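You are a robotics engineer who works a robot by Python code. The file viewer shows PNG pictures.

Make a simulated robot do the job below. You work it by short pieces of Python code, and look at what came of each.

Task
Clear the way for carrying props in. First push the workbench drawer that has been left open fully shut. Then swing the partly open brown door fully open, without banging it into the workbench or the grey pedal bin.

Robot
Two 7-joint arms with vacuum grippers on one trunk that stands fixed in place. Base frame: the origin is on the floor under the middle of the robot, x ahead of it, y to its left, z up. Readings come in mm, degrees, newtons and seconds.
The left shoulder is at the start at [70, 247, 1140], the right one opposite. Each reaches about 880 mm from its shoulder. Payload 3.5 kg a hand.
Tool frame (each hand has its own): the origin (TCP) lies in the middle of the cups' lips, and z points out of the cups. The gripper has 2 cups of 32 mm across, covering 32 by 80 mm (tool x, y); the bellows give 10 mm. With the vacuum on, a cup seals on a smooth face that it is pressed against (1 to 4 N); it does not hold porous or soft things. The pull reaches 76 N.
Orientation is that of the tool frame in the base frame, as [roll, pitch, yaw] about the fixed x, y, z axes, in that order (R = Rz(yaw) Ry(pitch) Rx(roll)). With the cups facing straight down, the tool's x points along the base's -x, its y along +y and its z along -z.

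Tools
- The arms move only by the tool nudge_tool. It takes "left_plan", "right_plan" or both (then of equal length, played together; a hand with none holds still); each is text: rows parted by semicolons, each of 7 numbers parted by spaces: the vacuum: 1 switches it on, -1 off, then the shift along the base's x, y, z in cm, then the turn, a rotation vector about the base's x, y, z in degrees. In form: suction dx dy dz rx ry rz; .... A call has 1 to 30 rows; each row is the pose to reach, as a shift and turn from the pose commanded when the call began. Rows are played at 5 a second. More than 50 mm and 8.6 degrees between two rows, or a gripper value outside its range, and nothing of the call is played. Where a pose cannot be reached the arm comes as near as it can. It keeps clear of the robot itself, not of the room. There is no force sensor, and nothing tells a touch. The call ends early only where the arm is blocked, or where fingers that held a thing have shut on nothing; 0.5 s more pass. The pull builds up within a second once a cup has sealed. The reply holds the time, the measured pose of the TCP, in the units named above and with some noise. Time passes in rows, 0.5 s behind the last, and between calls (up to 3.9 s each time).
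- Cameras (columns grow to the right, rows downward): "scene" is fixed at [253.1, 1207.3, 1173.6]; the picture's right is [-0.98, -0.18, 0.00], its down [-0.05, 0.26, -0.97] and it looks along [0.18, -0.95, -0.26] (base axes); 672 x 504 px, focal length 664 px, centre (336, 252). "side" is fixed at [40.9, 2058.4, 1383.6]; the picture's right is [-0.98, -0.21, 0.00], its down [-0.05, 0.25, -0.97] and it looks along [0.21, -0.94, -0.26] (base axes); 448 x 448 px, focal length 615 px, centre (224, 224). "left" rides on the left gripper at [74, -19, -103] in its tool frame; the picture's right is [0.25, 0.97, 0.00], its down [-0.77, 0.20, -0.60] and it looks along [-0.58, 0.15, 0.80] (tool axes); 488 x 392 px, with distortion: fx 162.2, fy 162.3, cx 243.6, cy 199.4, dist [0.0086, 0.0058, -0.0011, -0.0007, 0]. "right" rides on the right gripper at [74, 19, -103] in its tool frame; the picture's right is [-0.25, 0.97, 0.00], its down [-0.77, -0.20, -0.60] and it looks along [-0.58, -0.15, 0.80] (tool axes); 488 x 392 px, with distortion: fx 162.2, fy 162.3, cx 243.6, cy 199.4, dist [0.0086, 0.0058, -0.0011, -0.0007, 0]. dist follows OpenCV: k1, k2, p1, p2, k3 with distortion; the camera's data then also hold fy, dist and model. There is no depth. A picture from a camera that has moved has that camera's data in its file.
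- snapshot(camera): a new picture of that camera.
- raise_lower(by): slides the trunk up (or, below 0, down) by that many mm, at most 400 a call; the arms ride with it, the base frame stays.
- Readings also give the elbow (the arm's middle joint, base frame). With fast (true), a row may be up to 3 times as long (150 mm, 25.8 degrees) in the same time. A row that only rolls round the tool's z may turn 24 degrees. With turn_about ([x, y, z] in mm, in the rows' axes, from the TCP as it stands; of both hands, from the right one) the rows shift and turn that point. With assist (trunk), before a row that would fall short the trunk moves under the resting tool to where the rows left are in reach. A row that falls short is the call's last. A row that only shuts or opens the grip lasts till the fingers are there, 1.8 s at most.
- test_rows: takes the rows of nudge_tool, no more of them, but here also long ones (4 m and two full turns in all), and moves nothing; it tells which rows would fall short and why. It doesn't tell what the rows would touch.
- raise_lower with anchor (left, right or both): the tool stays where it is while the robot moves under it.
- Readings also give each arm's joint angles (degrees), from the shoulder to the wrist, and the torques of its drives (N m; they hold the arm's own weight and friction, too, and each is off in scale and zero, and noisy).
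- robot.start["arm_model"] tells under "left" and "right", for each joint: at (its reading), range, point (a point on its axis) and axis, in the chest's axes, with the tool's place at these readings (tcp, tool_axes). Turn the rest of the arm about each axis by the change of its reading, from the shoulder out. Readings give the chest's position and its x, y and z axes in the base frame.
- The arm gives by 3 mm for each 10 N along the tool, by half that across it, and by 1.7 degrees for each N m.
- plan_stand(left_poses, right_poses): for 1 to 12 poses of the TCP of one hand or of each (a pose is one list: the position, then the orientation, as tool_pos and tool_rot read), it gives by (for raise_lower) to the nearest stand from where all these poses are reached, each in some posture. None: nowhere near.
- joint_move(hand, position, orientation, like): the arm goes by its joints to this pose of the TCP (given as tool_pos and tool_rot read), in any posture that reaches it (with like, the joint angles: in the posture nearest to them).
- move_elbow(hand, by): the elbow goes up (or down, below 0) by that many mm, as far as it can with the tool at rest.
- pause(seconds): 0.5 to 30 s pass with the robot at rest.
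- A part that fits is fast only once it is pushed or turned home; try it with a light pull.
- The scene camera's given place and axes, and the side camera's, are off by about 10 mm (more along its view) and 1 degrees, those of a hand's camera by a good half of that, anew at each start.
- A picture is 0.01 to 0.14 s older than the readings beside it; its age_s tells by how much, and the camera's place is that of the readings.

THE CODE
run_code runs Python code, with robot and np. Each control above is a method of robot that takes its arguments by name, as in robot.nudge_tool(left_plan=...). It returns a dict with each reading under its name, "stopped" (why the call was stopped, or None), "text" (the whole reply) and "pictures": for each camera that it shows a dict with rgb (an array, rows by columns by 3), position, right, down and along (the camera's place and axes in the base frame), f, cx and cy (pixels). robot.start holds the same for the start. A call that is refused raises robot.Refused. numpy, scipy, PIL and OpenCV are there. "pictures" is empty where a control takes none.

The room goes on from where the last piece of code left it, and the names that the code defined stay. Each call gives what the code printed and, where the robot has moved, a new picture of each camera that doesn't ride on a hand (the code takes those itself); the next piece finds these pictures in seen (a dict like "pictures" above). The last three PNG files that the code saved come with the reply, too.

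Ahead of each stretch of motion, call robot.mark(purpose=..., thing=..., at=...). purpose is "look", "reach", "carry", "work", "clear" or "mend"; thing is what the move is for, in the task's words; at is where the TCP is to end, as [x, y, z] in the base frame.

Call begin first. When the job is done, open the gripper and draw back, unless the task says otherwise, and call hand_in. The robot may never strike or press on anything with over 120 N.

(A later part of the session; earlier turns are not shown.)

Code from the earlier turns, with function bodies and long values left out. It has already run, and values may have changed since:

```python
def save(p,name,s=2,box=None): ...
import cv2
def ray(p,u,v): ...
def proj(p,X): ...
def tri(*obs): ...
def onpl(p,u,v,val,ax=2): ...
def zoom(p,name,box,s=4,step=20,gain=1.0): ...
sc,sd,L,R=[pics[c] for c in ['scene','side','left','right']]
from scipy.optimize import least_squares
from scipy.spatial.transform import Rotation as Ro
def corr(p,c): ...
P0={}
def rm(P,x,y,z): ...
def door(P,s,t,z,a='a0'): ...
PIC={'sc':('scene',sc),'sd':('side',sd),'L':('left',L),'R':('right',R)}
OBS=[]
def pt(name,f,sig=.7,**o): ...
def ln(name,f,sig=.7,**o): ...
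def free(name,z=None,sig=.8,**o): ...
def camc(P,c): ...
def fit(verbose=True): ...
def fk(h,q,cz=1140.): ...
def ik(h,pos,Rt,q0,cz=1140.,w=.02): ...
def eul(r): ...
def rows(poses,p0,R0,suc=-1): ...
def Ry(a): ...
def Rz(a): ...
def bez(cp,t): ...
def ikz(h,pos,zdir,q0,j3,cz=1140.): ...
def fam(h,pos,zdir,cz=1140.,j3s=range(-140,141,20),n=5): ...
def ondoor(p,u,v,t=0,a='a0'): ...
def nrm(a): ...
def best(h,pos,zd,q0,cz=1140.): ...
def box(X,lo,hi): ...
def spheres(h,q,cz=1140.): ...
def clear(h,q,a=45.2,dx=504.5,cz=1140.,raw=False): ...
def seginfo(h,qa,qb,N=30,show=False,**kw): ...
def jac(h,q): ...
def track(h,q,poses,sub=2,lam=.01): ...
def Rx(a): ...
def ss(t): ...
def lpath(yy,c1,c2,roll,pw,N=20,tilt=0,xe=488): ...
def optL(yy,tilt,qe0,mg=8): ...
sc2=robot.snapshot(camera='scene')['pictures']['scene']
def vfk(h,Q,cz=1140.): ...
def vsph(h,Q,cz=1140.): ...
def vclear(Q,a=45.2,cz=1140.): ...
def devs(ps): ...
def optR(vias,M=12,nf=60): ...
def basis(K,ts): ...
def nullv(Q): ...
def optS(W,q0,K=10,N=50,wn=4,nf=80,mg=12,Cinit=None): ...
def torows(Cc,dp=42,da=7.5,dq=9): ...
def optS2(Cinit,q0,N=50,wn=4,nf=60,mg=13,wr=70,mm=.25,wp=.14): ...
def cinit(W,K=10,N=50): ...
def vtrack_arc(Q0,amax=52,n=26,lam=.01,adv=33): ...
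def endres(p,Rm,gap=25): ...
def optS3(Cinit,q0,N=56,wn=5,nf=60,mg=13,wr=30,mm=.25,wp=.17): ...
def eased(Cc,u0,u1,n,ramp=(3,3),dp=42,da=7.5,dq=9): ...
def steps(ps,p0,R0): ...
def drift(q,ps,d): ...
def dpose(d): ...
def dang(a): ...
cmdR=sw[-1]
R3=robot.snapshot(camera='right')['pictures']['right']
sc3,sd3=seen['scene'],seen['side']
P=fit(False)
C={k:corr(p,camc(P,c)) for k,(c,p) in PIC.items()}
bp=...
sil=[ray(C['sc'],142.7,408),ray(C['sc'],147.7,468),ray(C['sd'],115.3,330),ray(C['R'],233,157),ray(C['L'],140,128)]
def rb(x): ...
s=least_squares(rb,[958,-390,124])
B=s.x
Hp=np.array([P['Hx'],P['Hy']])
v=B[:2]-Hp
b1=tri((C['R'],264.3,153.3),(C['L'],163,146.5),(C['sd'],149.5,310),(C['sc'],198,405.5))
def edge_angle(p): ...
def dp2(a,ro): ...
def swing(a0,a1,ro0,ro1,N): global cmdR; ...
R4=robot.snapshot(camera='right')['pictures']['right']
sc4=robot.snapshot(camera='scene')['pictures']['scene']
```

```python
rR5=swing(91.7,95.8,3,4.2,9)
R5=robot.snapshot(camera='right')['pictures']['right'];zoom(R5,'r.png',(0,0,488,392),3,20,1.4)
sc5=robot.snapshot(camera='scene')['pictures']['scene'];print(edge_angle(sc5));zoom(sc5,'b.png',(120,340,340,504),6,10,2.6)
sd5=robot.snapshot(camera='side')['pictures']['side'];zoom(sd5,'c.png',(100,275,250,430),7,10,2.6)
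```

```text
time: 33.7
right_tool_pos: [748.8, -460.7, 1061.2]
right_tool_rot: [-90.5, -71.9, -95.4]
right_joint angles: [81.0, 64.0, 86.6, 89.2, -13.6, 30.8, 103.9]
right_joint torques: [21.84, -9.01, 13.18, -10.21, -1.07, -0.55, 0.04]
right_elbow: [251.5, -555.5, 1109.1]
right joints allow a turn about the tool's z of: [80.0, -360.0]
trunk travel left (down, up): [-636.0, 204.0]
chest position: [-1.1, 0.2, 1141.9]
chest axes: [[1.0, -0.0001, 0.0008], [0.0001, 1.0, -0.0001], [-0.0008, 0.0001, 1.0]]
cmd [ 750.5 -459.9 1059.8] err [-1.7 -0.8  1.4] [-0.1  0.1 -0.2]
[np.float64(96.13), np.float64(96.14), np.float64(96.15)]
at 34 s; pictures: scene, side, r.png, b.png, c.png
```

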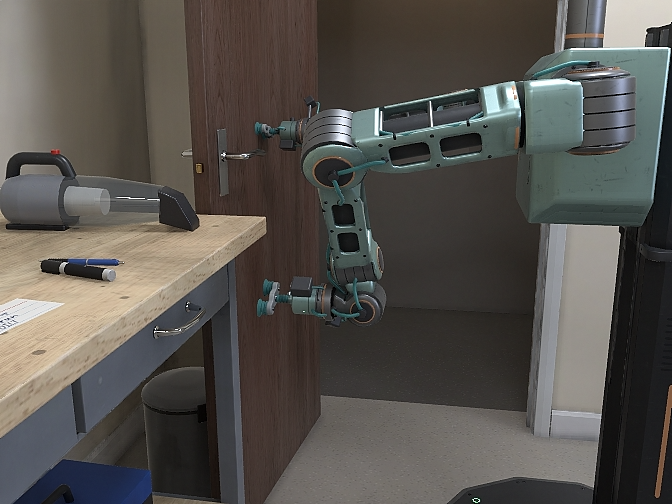

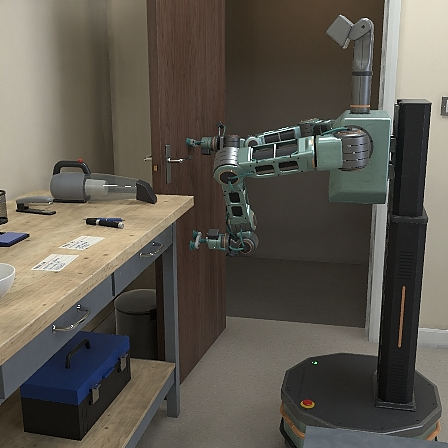

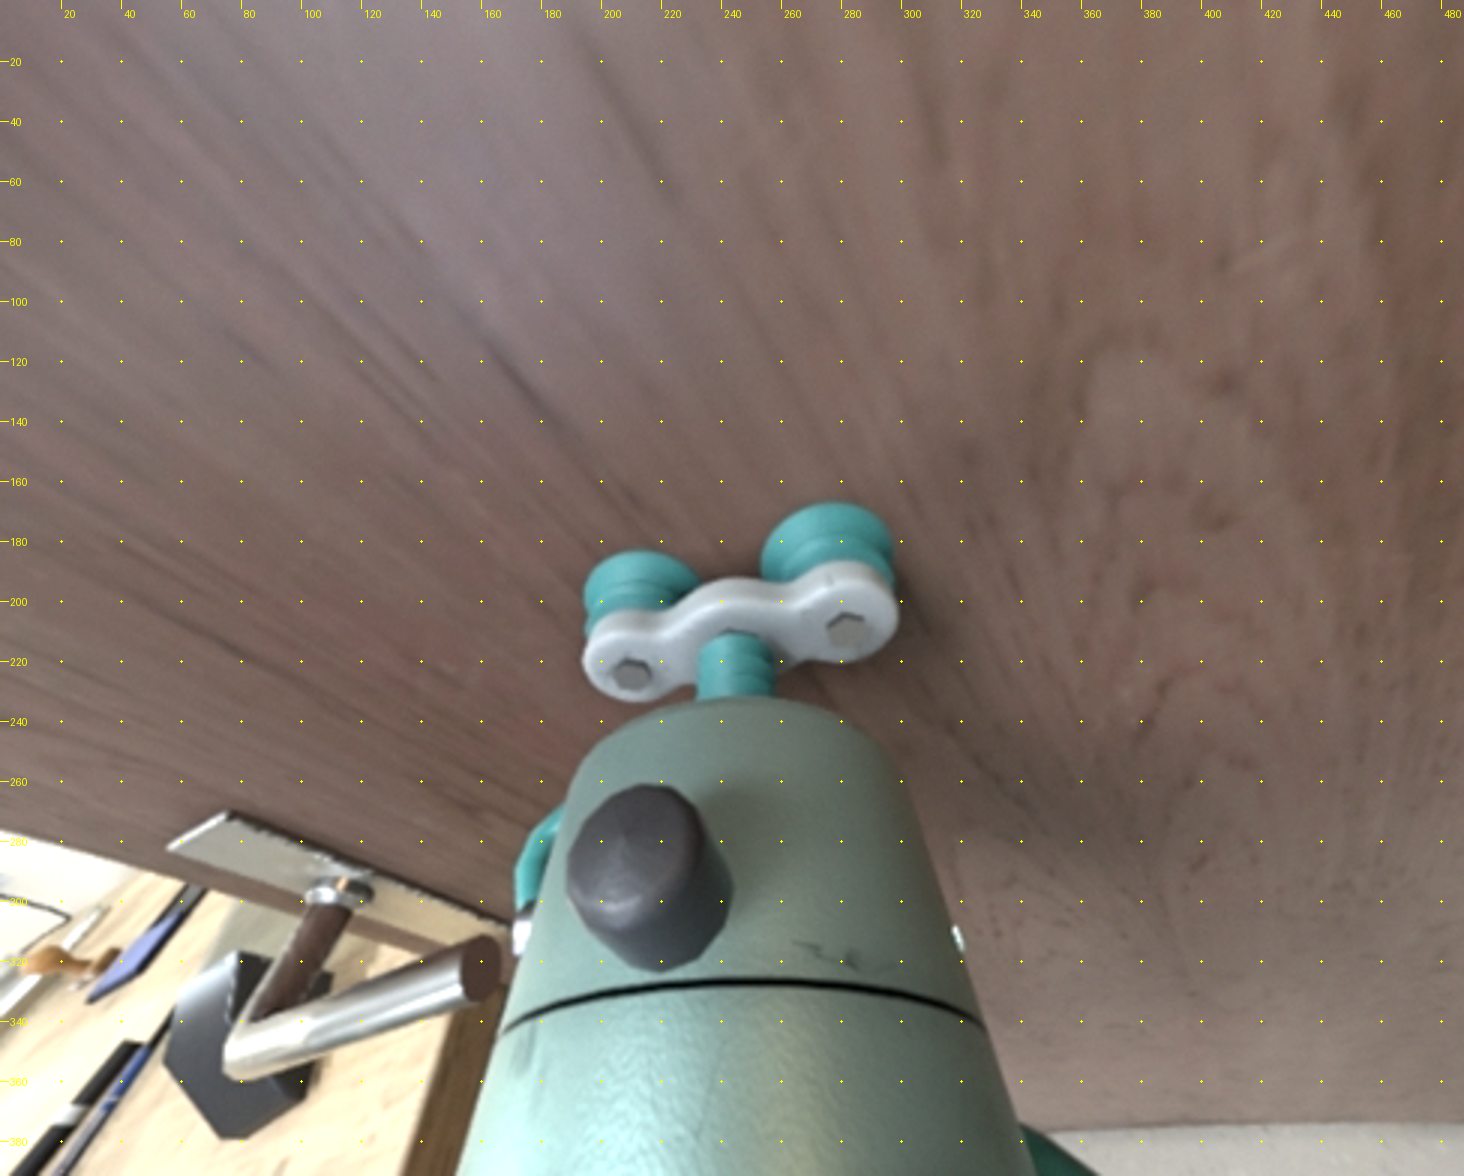

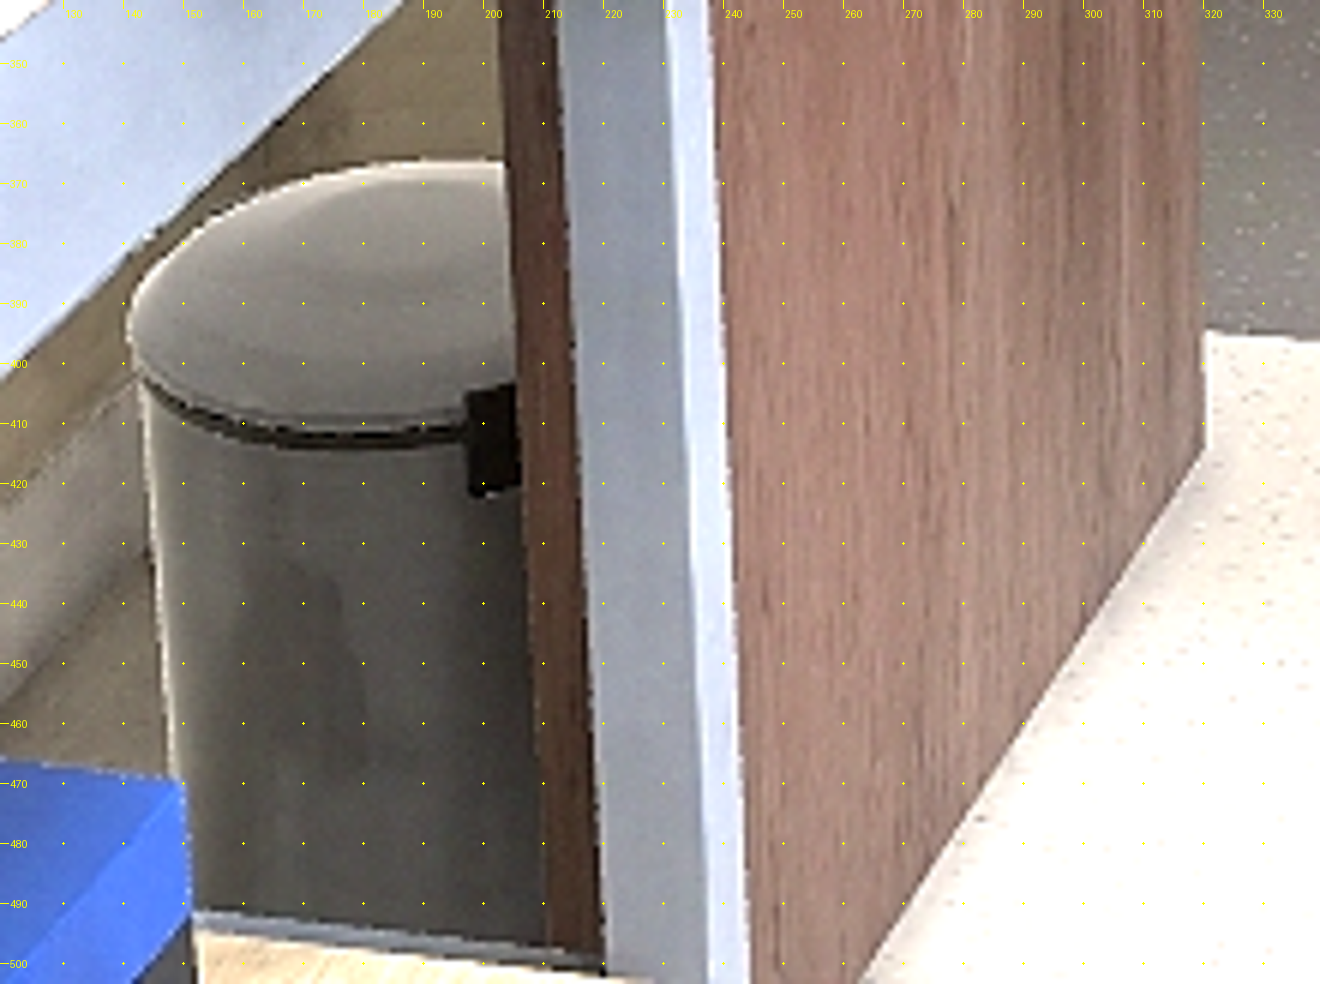

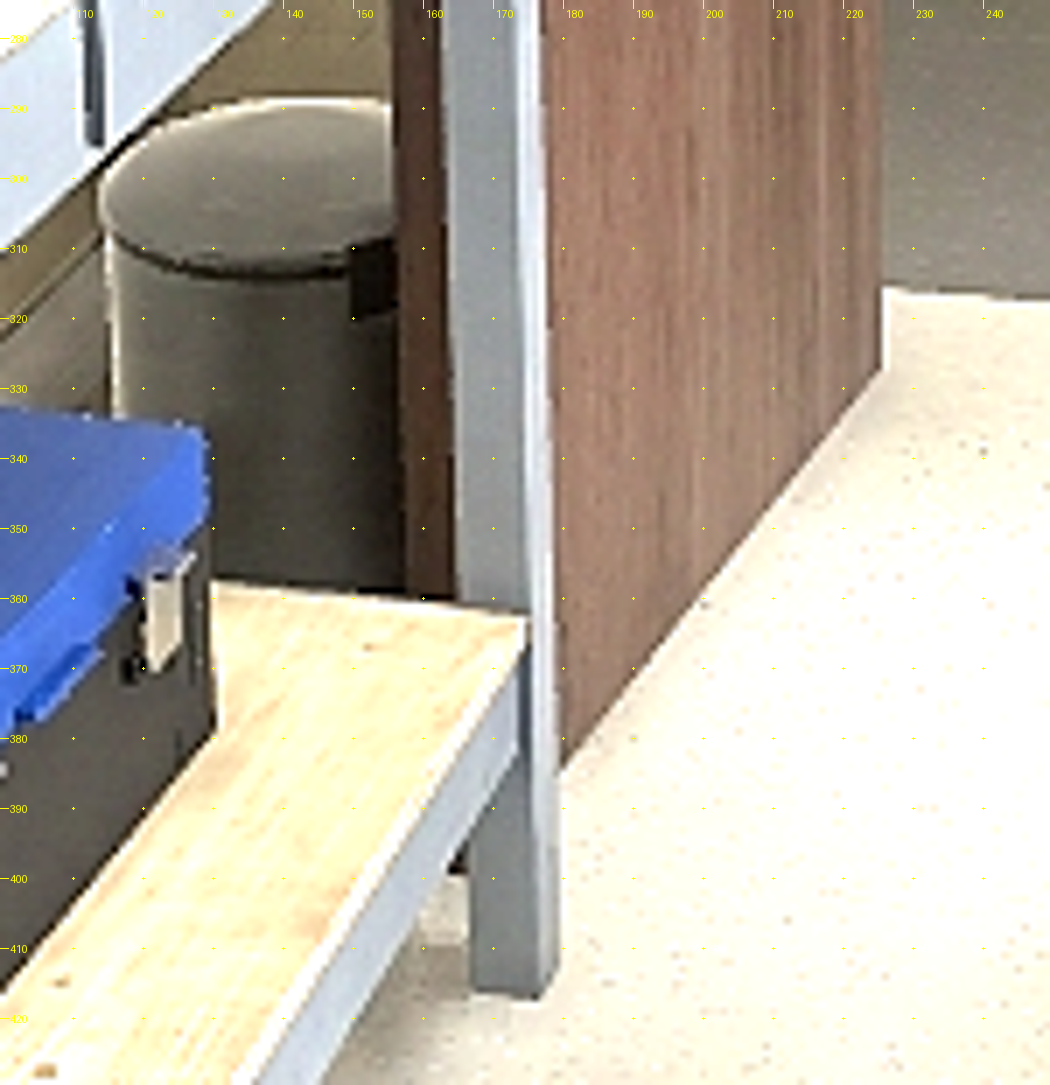

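```python
zoom(R,'a.png',(225,135,280,195),16,5,1.6);zoom(L,'b.png',(135,120,180,160),20,5,1.8)
X,e=tri((C['sc'],198.7,405.7),(C['sd'],149.8,310),(C['R'],264.5,152.7));print(X,e)
z=X[2]
print('visible ends',onpl(C['sc'],215,400.3,z),onpl(C['sd'],163,306.7,z))
for zz in (z,z-35):
    print(zz,onpl(C['R'],254,146.6,zz),onpl(C['R'],264.5,152.7,zz),onpl(C['L'],153.3,136.3,zz),onpl(C['L'],163.5,146,zz))
```

```text
[ 883.1 -283.   359.9] [2.0, 2.9, 4.0]
visible ends [ 854.  -322.9  359.9] [ 841.6 -328.8  359.9]
359.9 [ 824.9 -336.5  359.9] [ 878.8 -283.5  359.9] [ 824.6 -317.1  359.9] [ 862.3 -269.4  359.9]
324.9 [ 837.2 -337.5  324.9] [ 893.1 -282.6  324.9] [ 839.  -332.7  324.9] [ 878.3 -283.   324.9]
at 34 s; pictures: a.png, b.png
```

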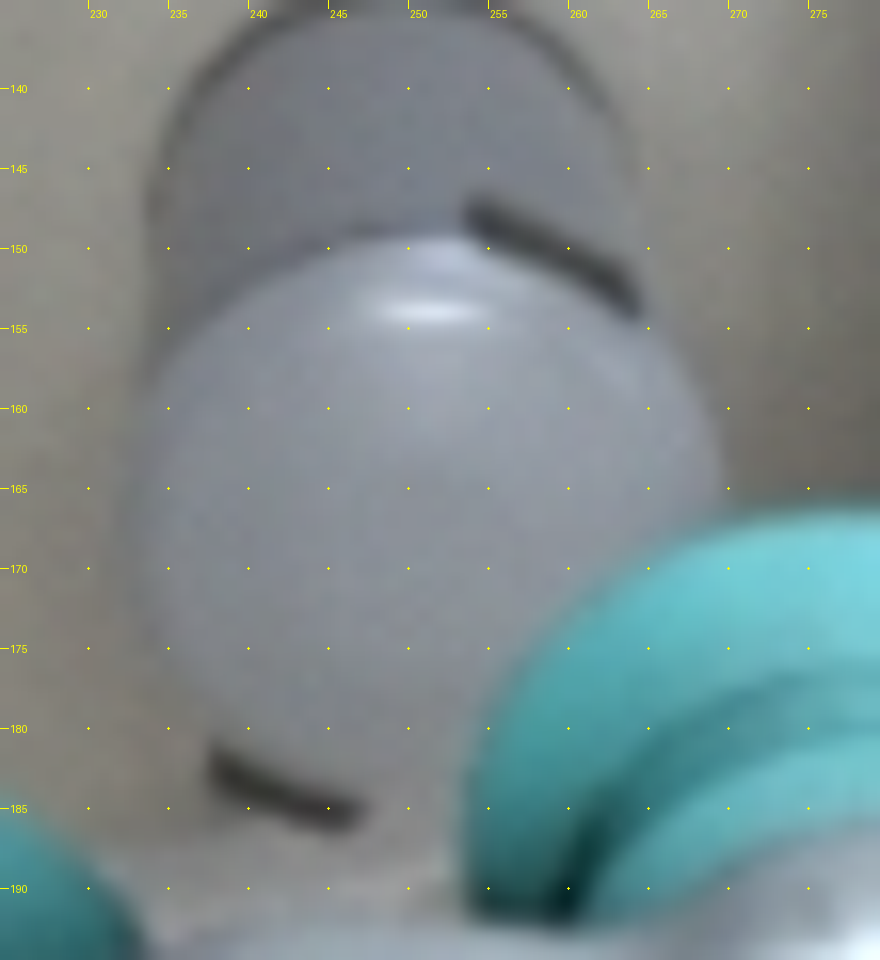

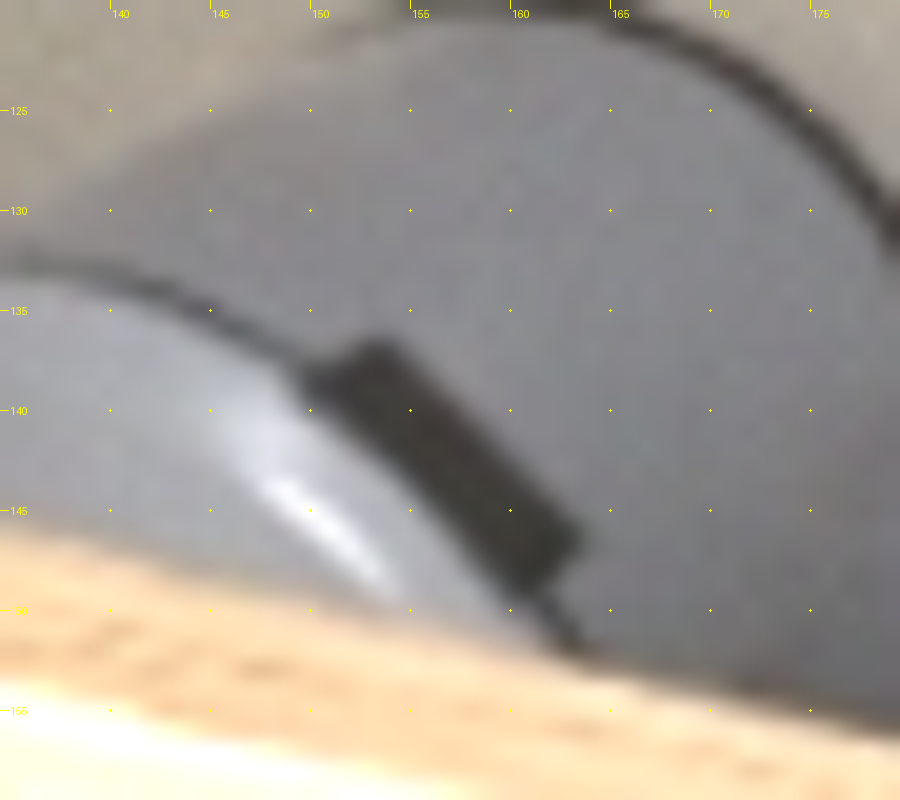

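```python
N=6
sw=[dp2(95.8+1.6*ss(i/N),4.2) for i in range(1,N+1)];sw+=[sw[-1]]*2
robot.mark(purpose='work',thing='brown door',at=[round(float(x)) for x in sw[-1][0]])
r=robot.nudge_tool(right_plan=rows(sw,*cmdR,suc=[1]*7+[-1]));rR6=r;cmdR=sw[-1]
print('\n'.join(l for l in r['text'].split('\n') if not l.startswith('left')));print(np.array(r['right_tool_pos'])-cmdR[0])
rr=robot.snapshot(camera='scene');sc6=rr['pictures']['scene'];print(edge_angle(sc6),rr.get('right_joint torques'));zoom(sc6,'b.png',(120,340,340,504),6,10,2.6)
```

```text
time: 35.8
right_tool_pos: [763.0, -460.3, 1060.8]
right_tool_rot: [-90.5, -72.0, -96.9]
right_joint angles: [81.3, 61.8, 86.6, 86.5, -13.2, 31.8, 104.2]
right_joint torques: [17.34, 2.76, 9.31, -0.42, -1.76, -0.24, -0.01]
right_elbow: [262.9, -546.5, 1109.2]
right joints allow a turn about the tool's z of: [90.0, -360.0]
trunk travel left (down, up): [-636.0, 204.0]
chest position: [-0.8, -0.8, 1140.2]
chest axes: [[1.0, 0.0001, 0.0], [-0.0001, 1.0, 0.0001], [0.0, -0.0001, 1.0]]
[-1.1  0.1  1. ]
[np.float64(97.76), np.float64(97.73), np.float64(97.78)] None
at 36 s; pictures: scene, side, b.png
```

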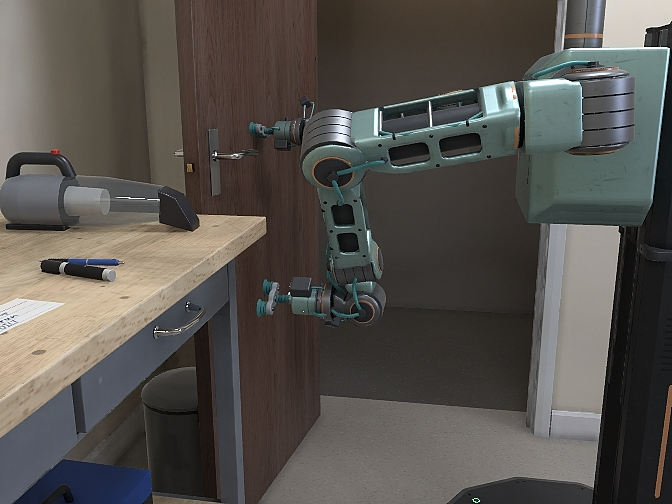

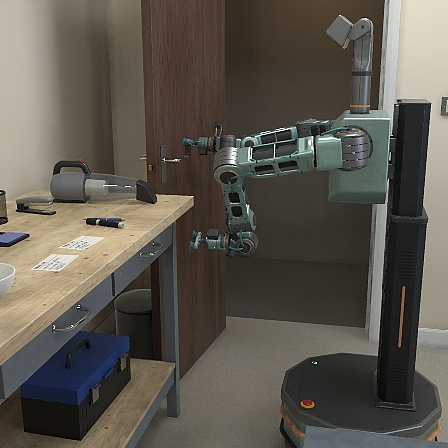

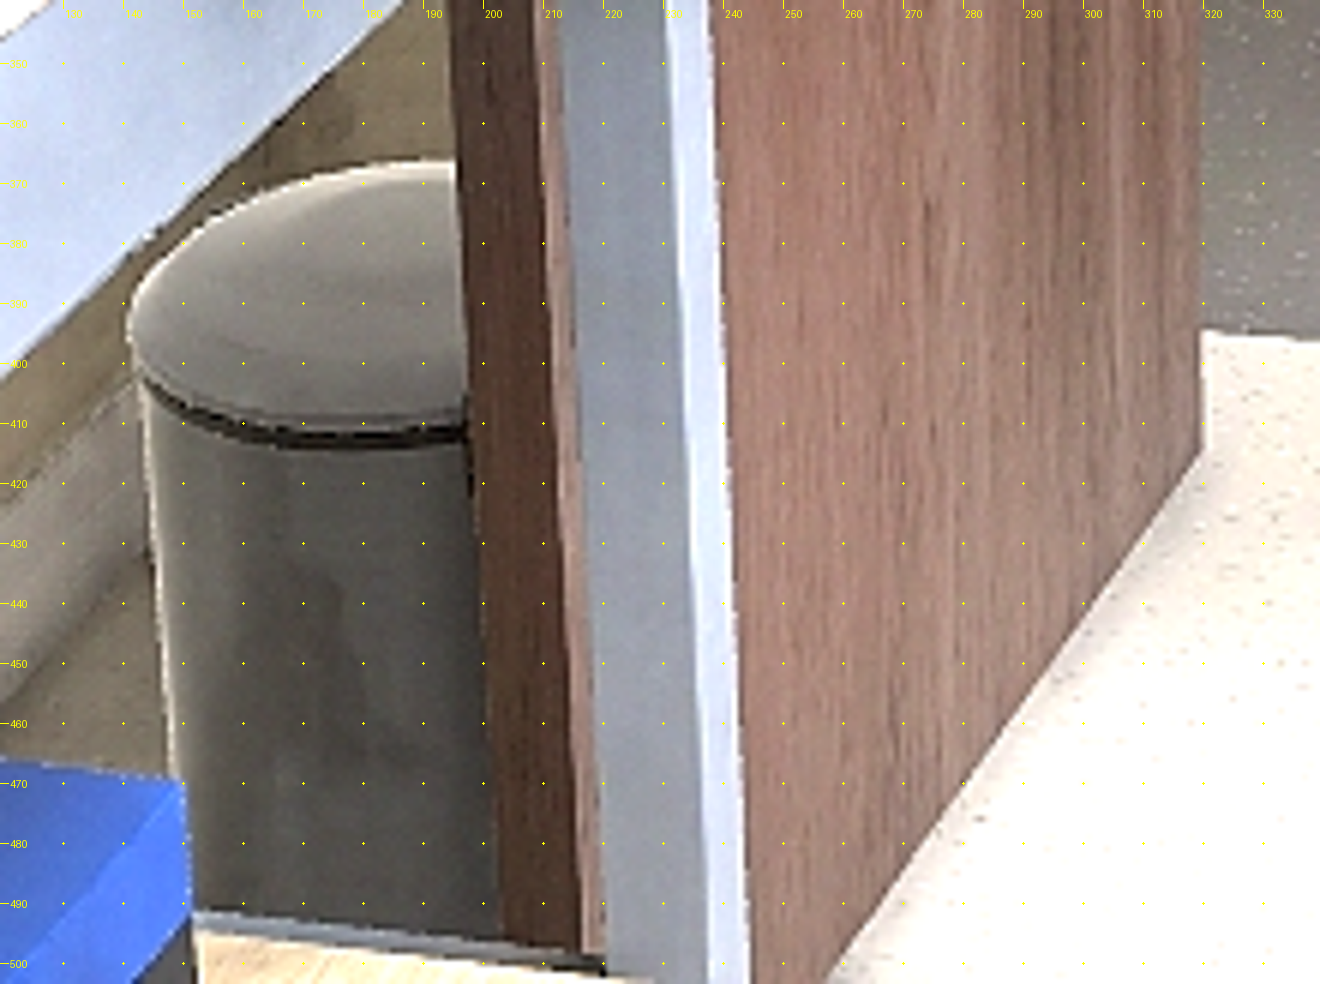

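```python
p0,R0=cmdR;N=8
back=[(p0-R0[:,2]*140*ss(i/N),R0) for i in range(1,N+1)]
Qt,E=track('right',rR6['right_joint angles'],back);c=vclear(Qt,97.75)[0];print({k:round(v.min()) for k,v in c.items()})
t=robot.test_rows(right_plan=rows(back,p0,R0))['text'];print(t);assert 'every row' in t and c['lever'].min()>20
robot.mark(purpose='clear',thing='brown door',at=[round(float(x)) for x in back[-1][0]])
r=robot.nudge_tool(right_plan=rows(back,p0,R0));print(r['text']);cmdR=back[-1]
sc7=robot.snapshot(camera='scene')['pictures']['scene'];print(edge_angle(sc7));zoom(sc7,'b.png',(0,200,340,504),4,20,1.8)
R7=robot.snapshot(camera='right')['pictures']['right'];save(R7,'r.png')
for nm,(x0,y0,x1,y1) in {'drawer handle':(145,295,205,345),'bin':(135,360,190,425),'hand vacuum':(0,145,170,235)}.items():
    a,b=[np.asarray(p['rgb'])[y0:y1,x0:x1].mean(-1) for p in (sc2,sc7)]
    print(nm,np.round(cv2.phaseCorrelate(a,b,cv2.createHanningWindow(a.shape[::-1],cv2.CV_64F))[0],2))
```

```text
{'doorU': 494, 'door': 54, 'doorcup': 5, 'lever': 67, 'bench': 251, 'wall': 286, 'chest': 335, 'chestU': 116, 'col': 179, 'base': 730, 'left': 453}
every row is in reach
time: 37.7
left_tool_pos: [588.8, 92.4, 797.4]
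left_tool_rot: [-90.0, 58.3, -89.8]
left_joint angles: [84.7, 3.1, 35.6, 96.7, 30.8, 100.8, 26.6]
left_joint torques: [20.61, 0.04, 2.53, -1.59, -0.07, 1.22, -0.12]
left_elbow: [424.3, 247.2, 1080.9]
right_tool_pos: [626.0, -442.6, 1059.4]
right_tool_rot: [-90.6, -71.9, -96.8]
right_joint angles: [80.0, 79.6, 82.0, 117.0, -24.0, 43.0, 95.1]
right_joint torques: [11.42, 2.83, 9.48, 0.79, -1.57, -0.59, 0.02]
right_elbow: [164.3, -593.8, 1120.2]
right joints allow a turn about the tool's z of: [80.0, -270.0]
trunk travel left (down, up): [-636.0, 204.0]
chest position: [-0.9, -0.9, 1140.2]
chest axes: [[1.0, 0.0, 0.0], [0.0, 1.0, 0.0002], [0.0, -0.0002, 1.0]]
[np.float64(97.76), np.float64(97.73), np.float64(97.78)]
drawer handle [ 0.  -0.2]
bin [ 0.5 -0.2]
hand vacuum [ 0. -0.]
at 38 s; pictures: scene, side, b.png, r.png
```

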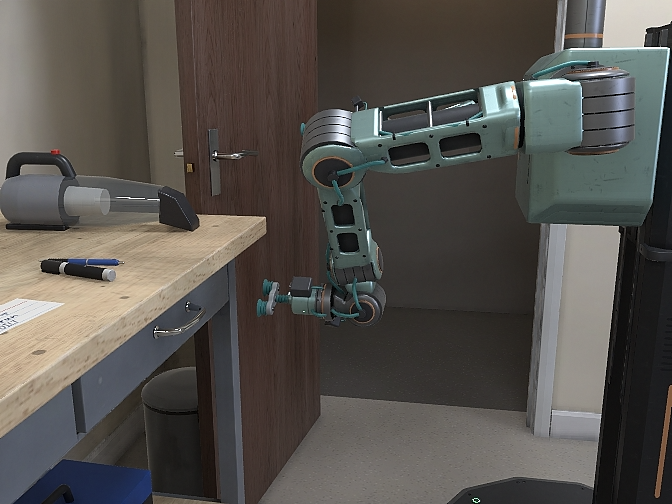

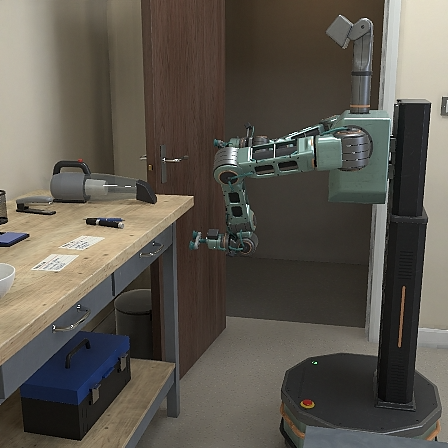

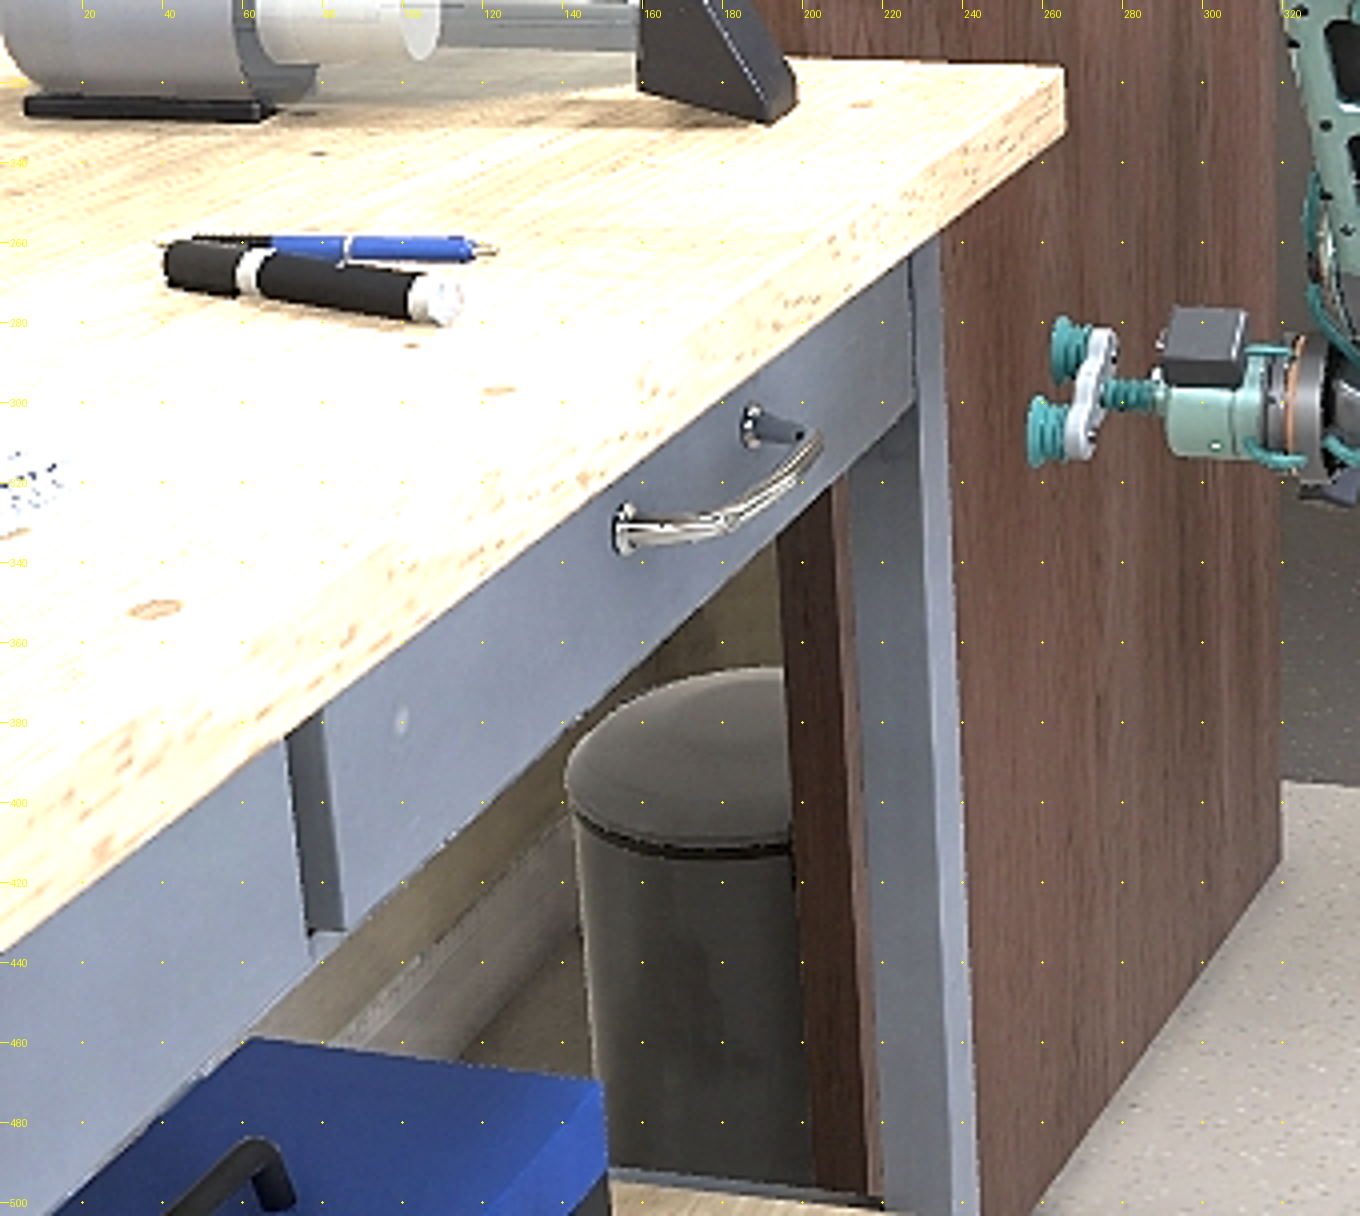

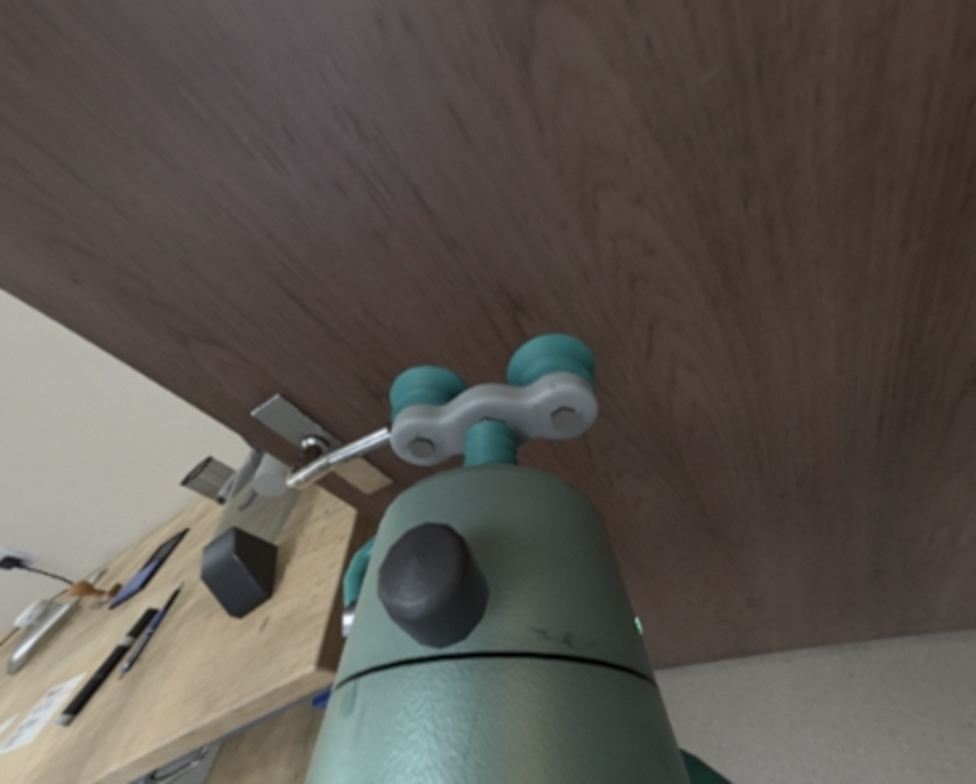

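Request:
hand_in()

```text
Handed in.
```

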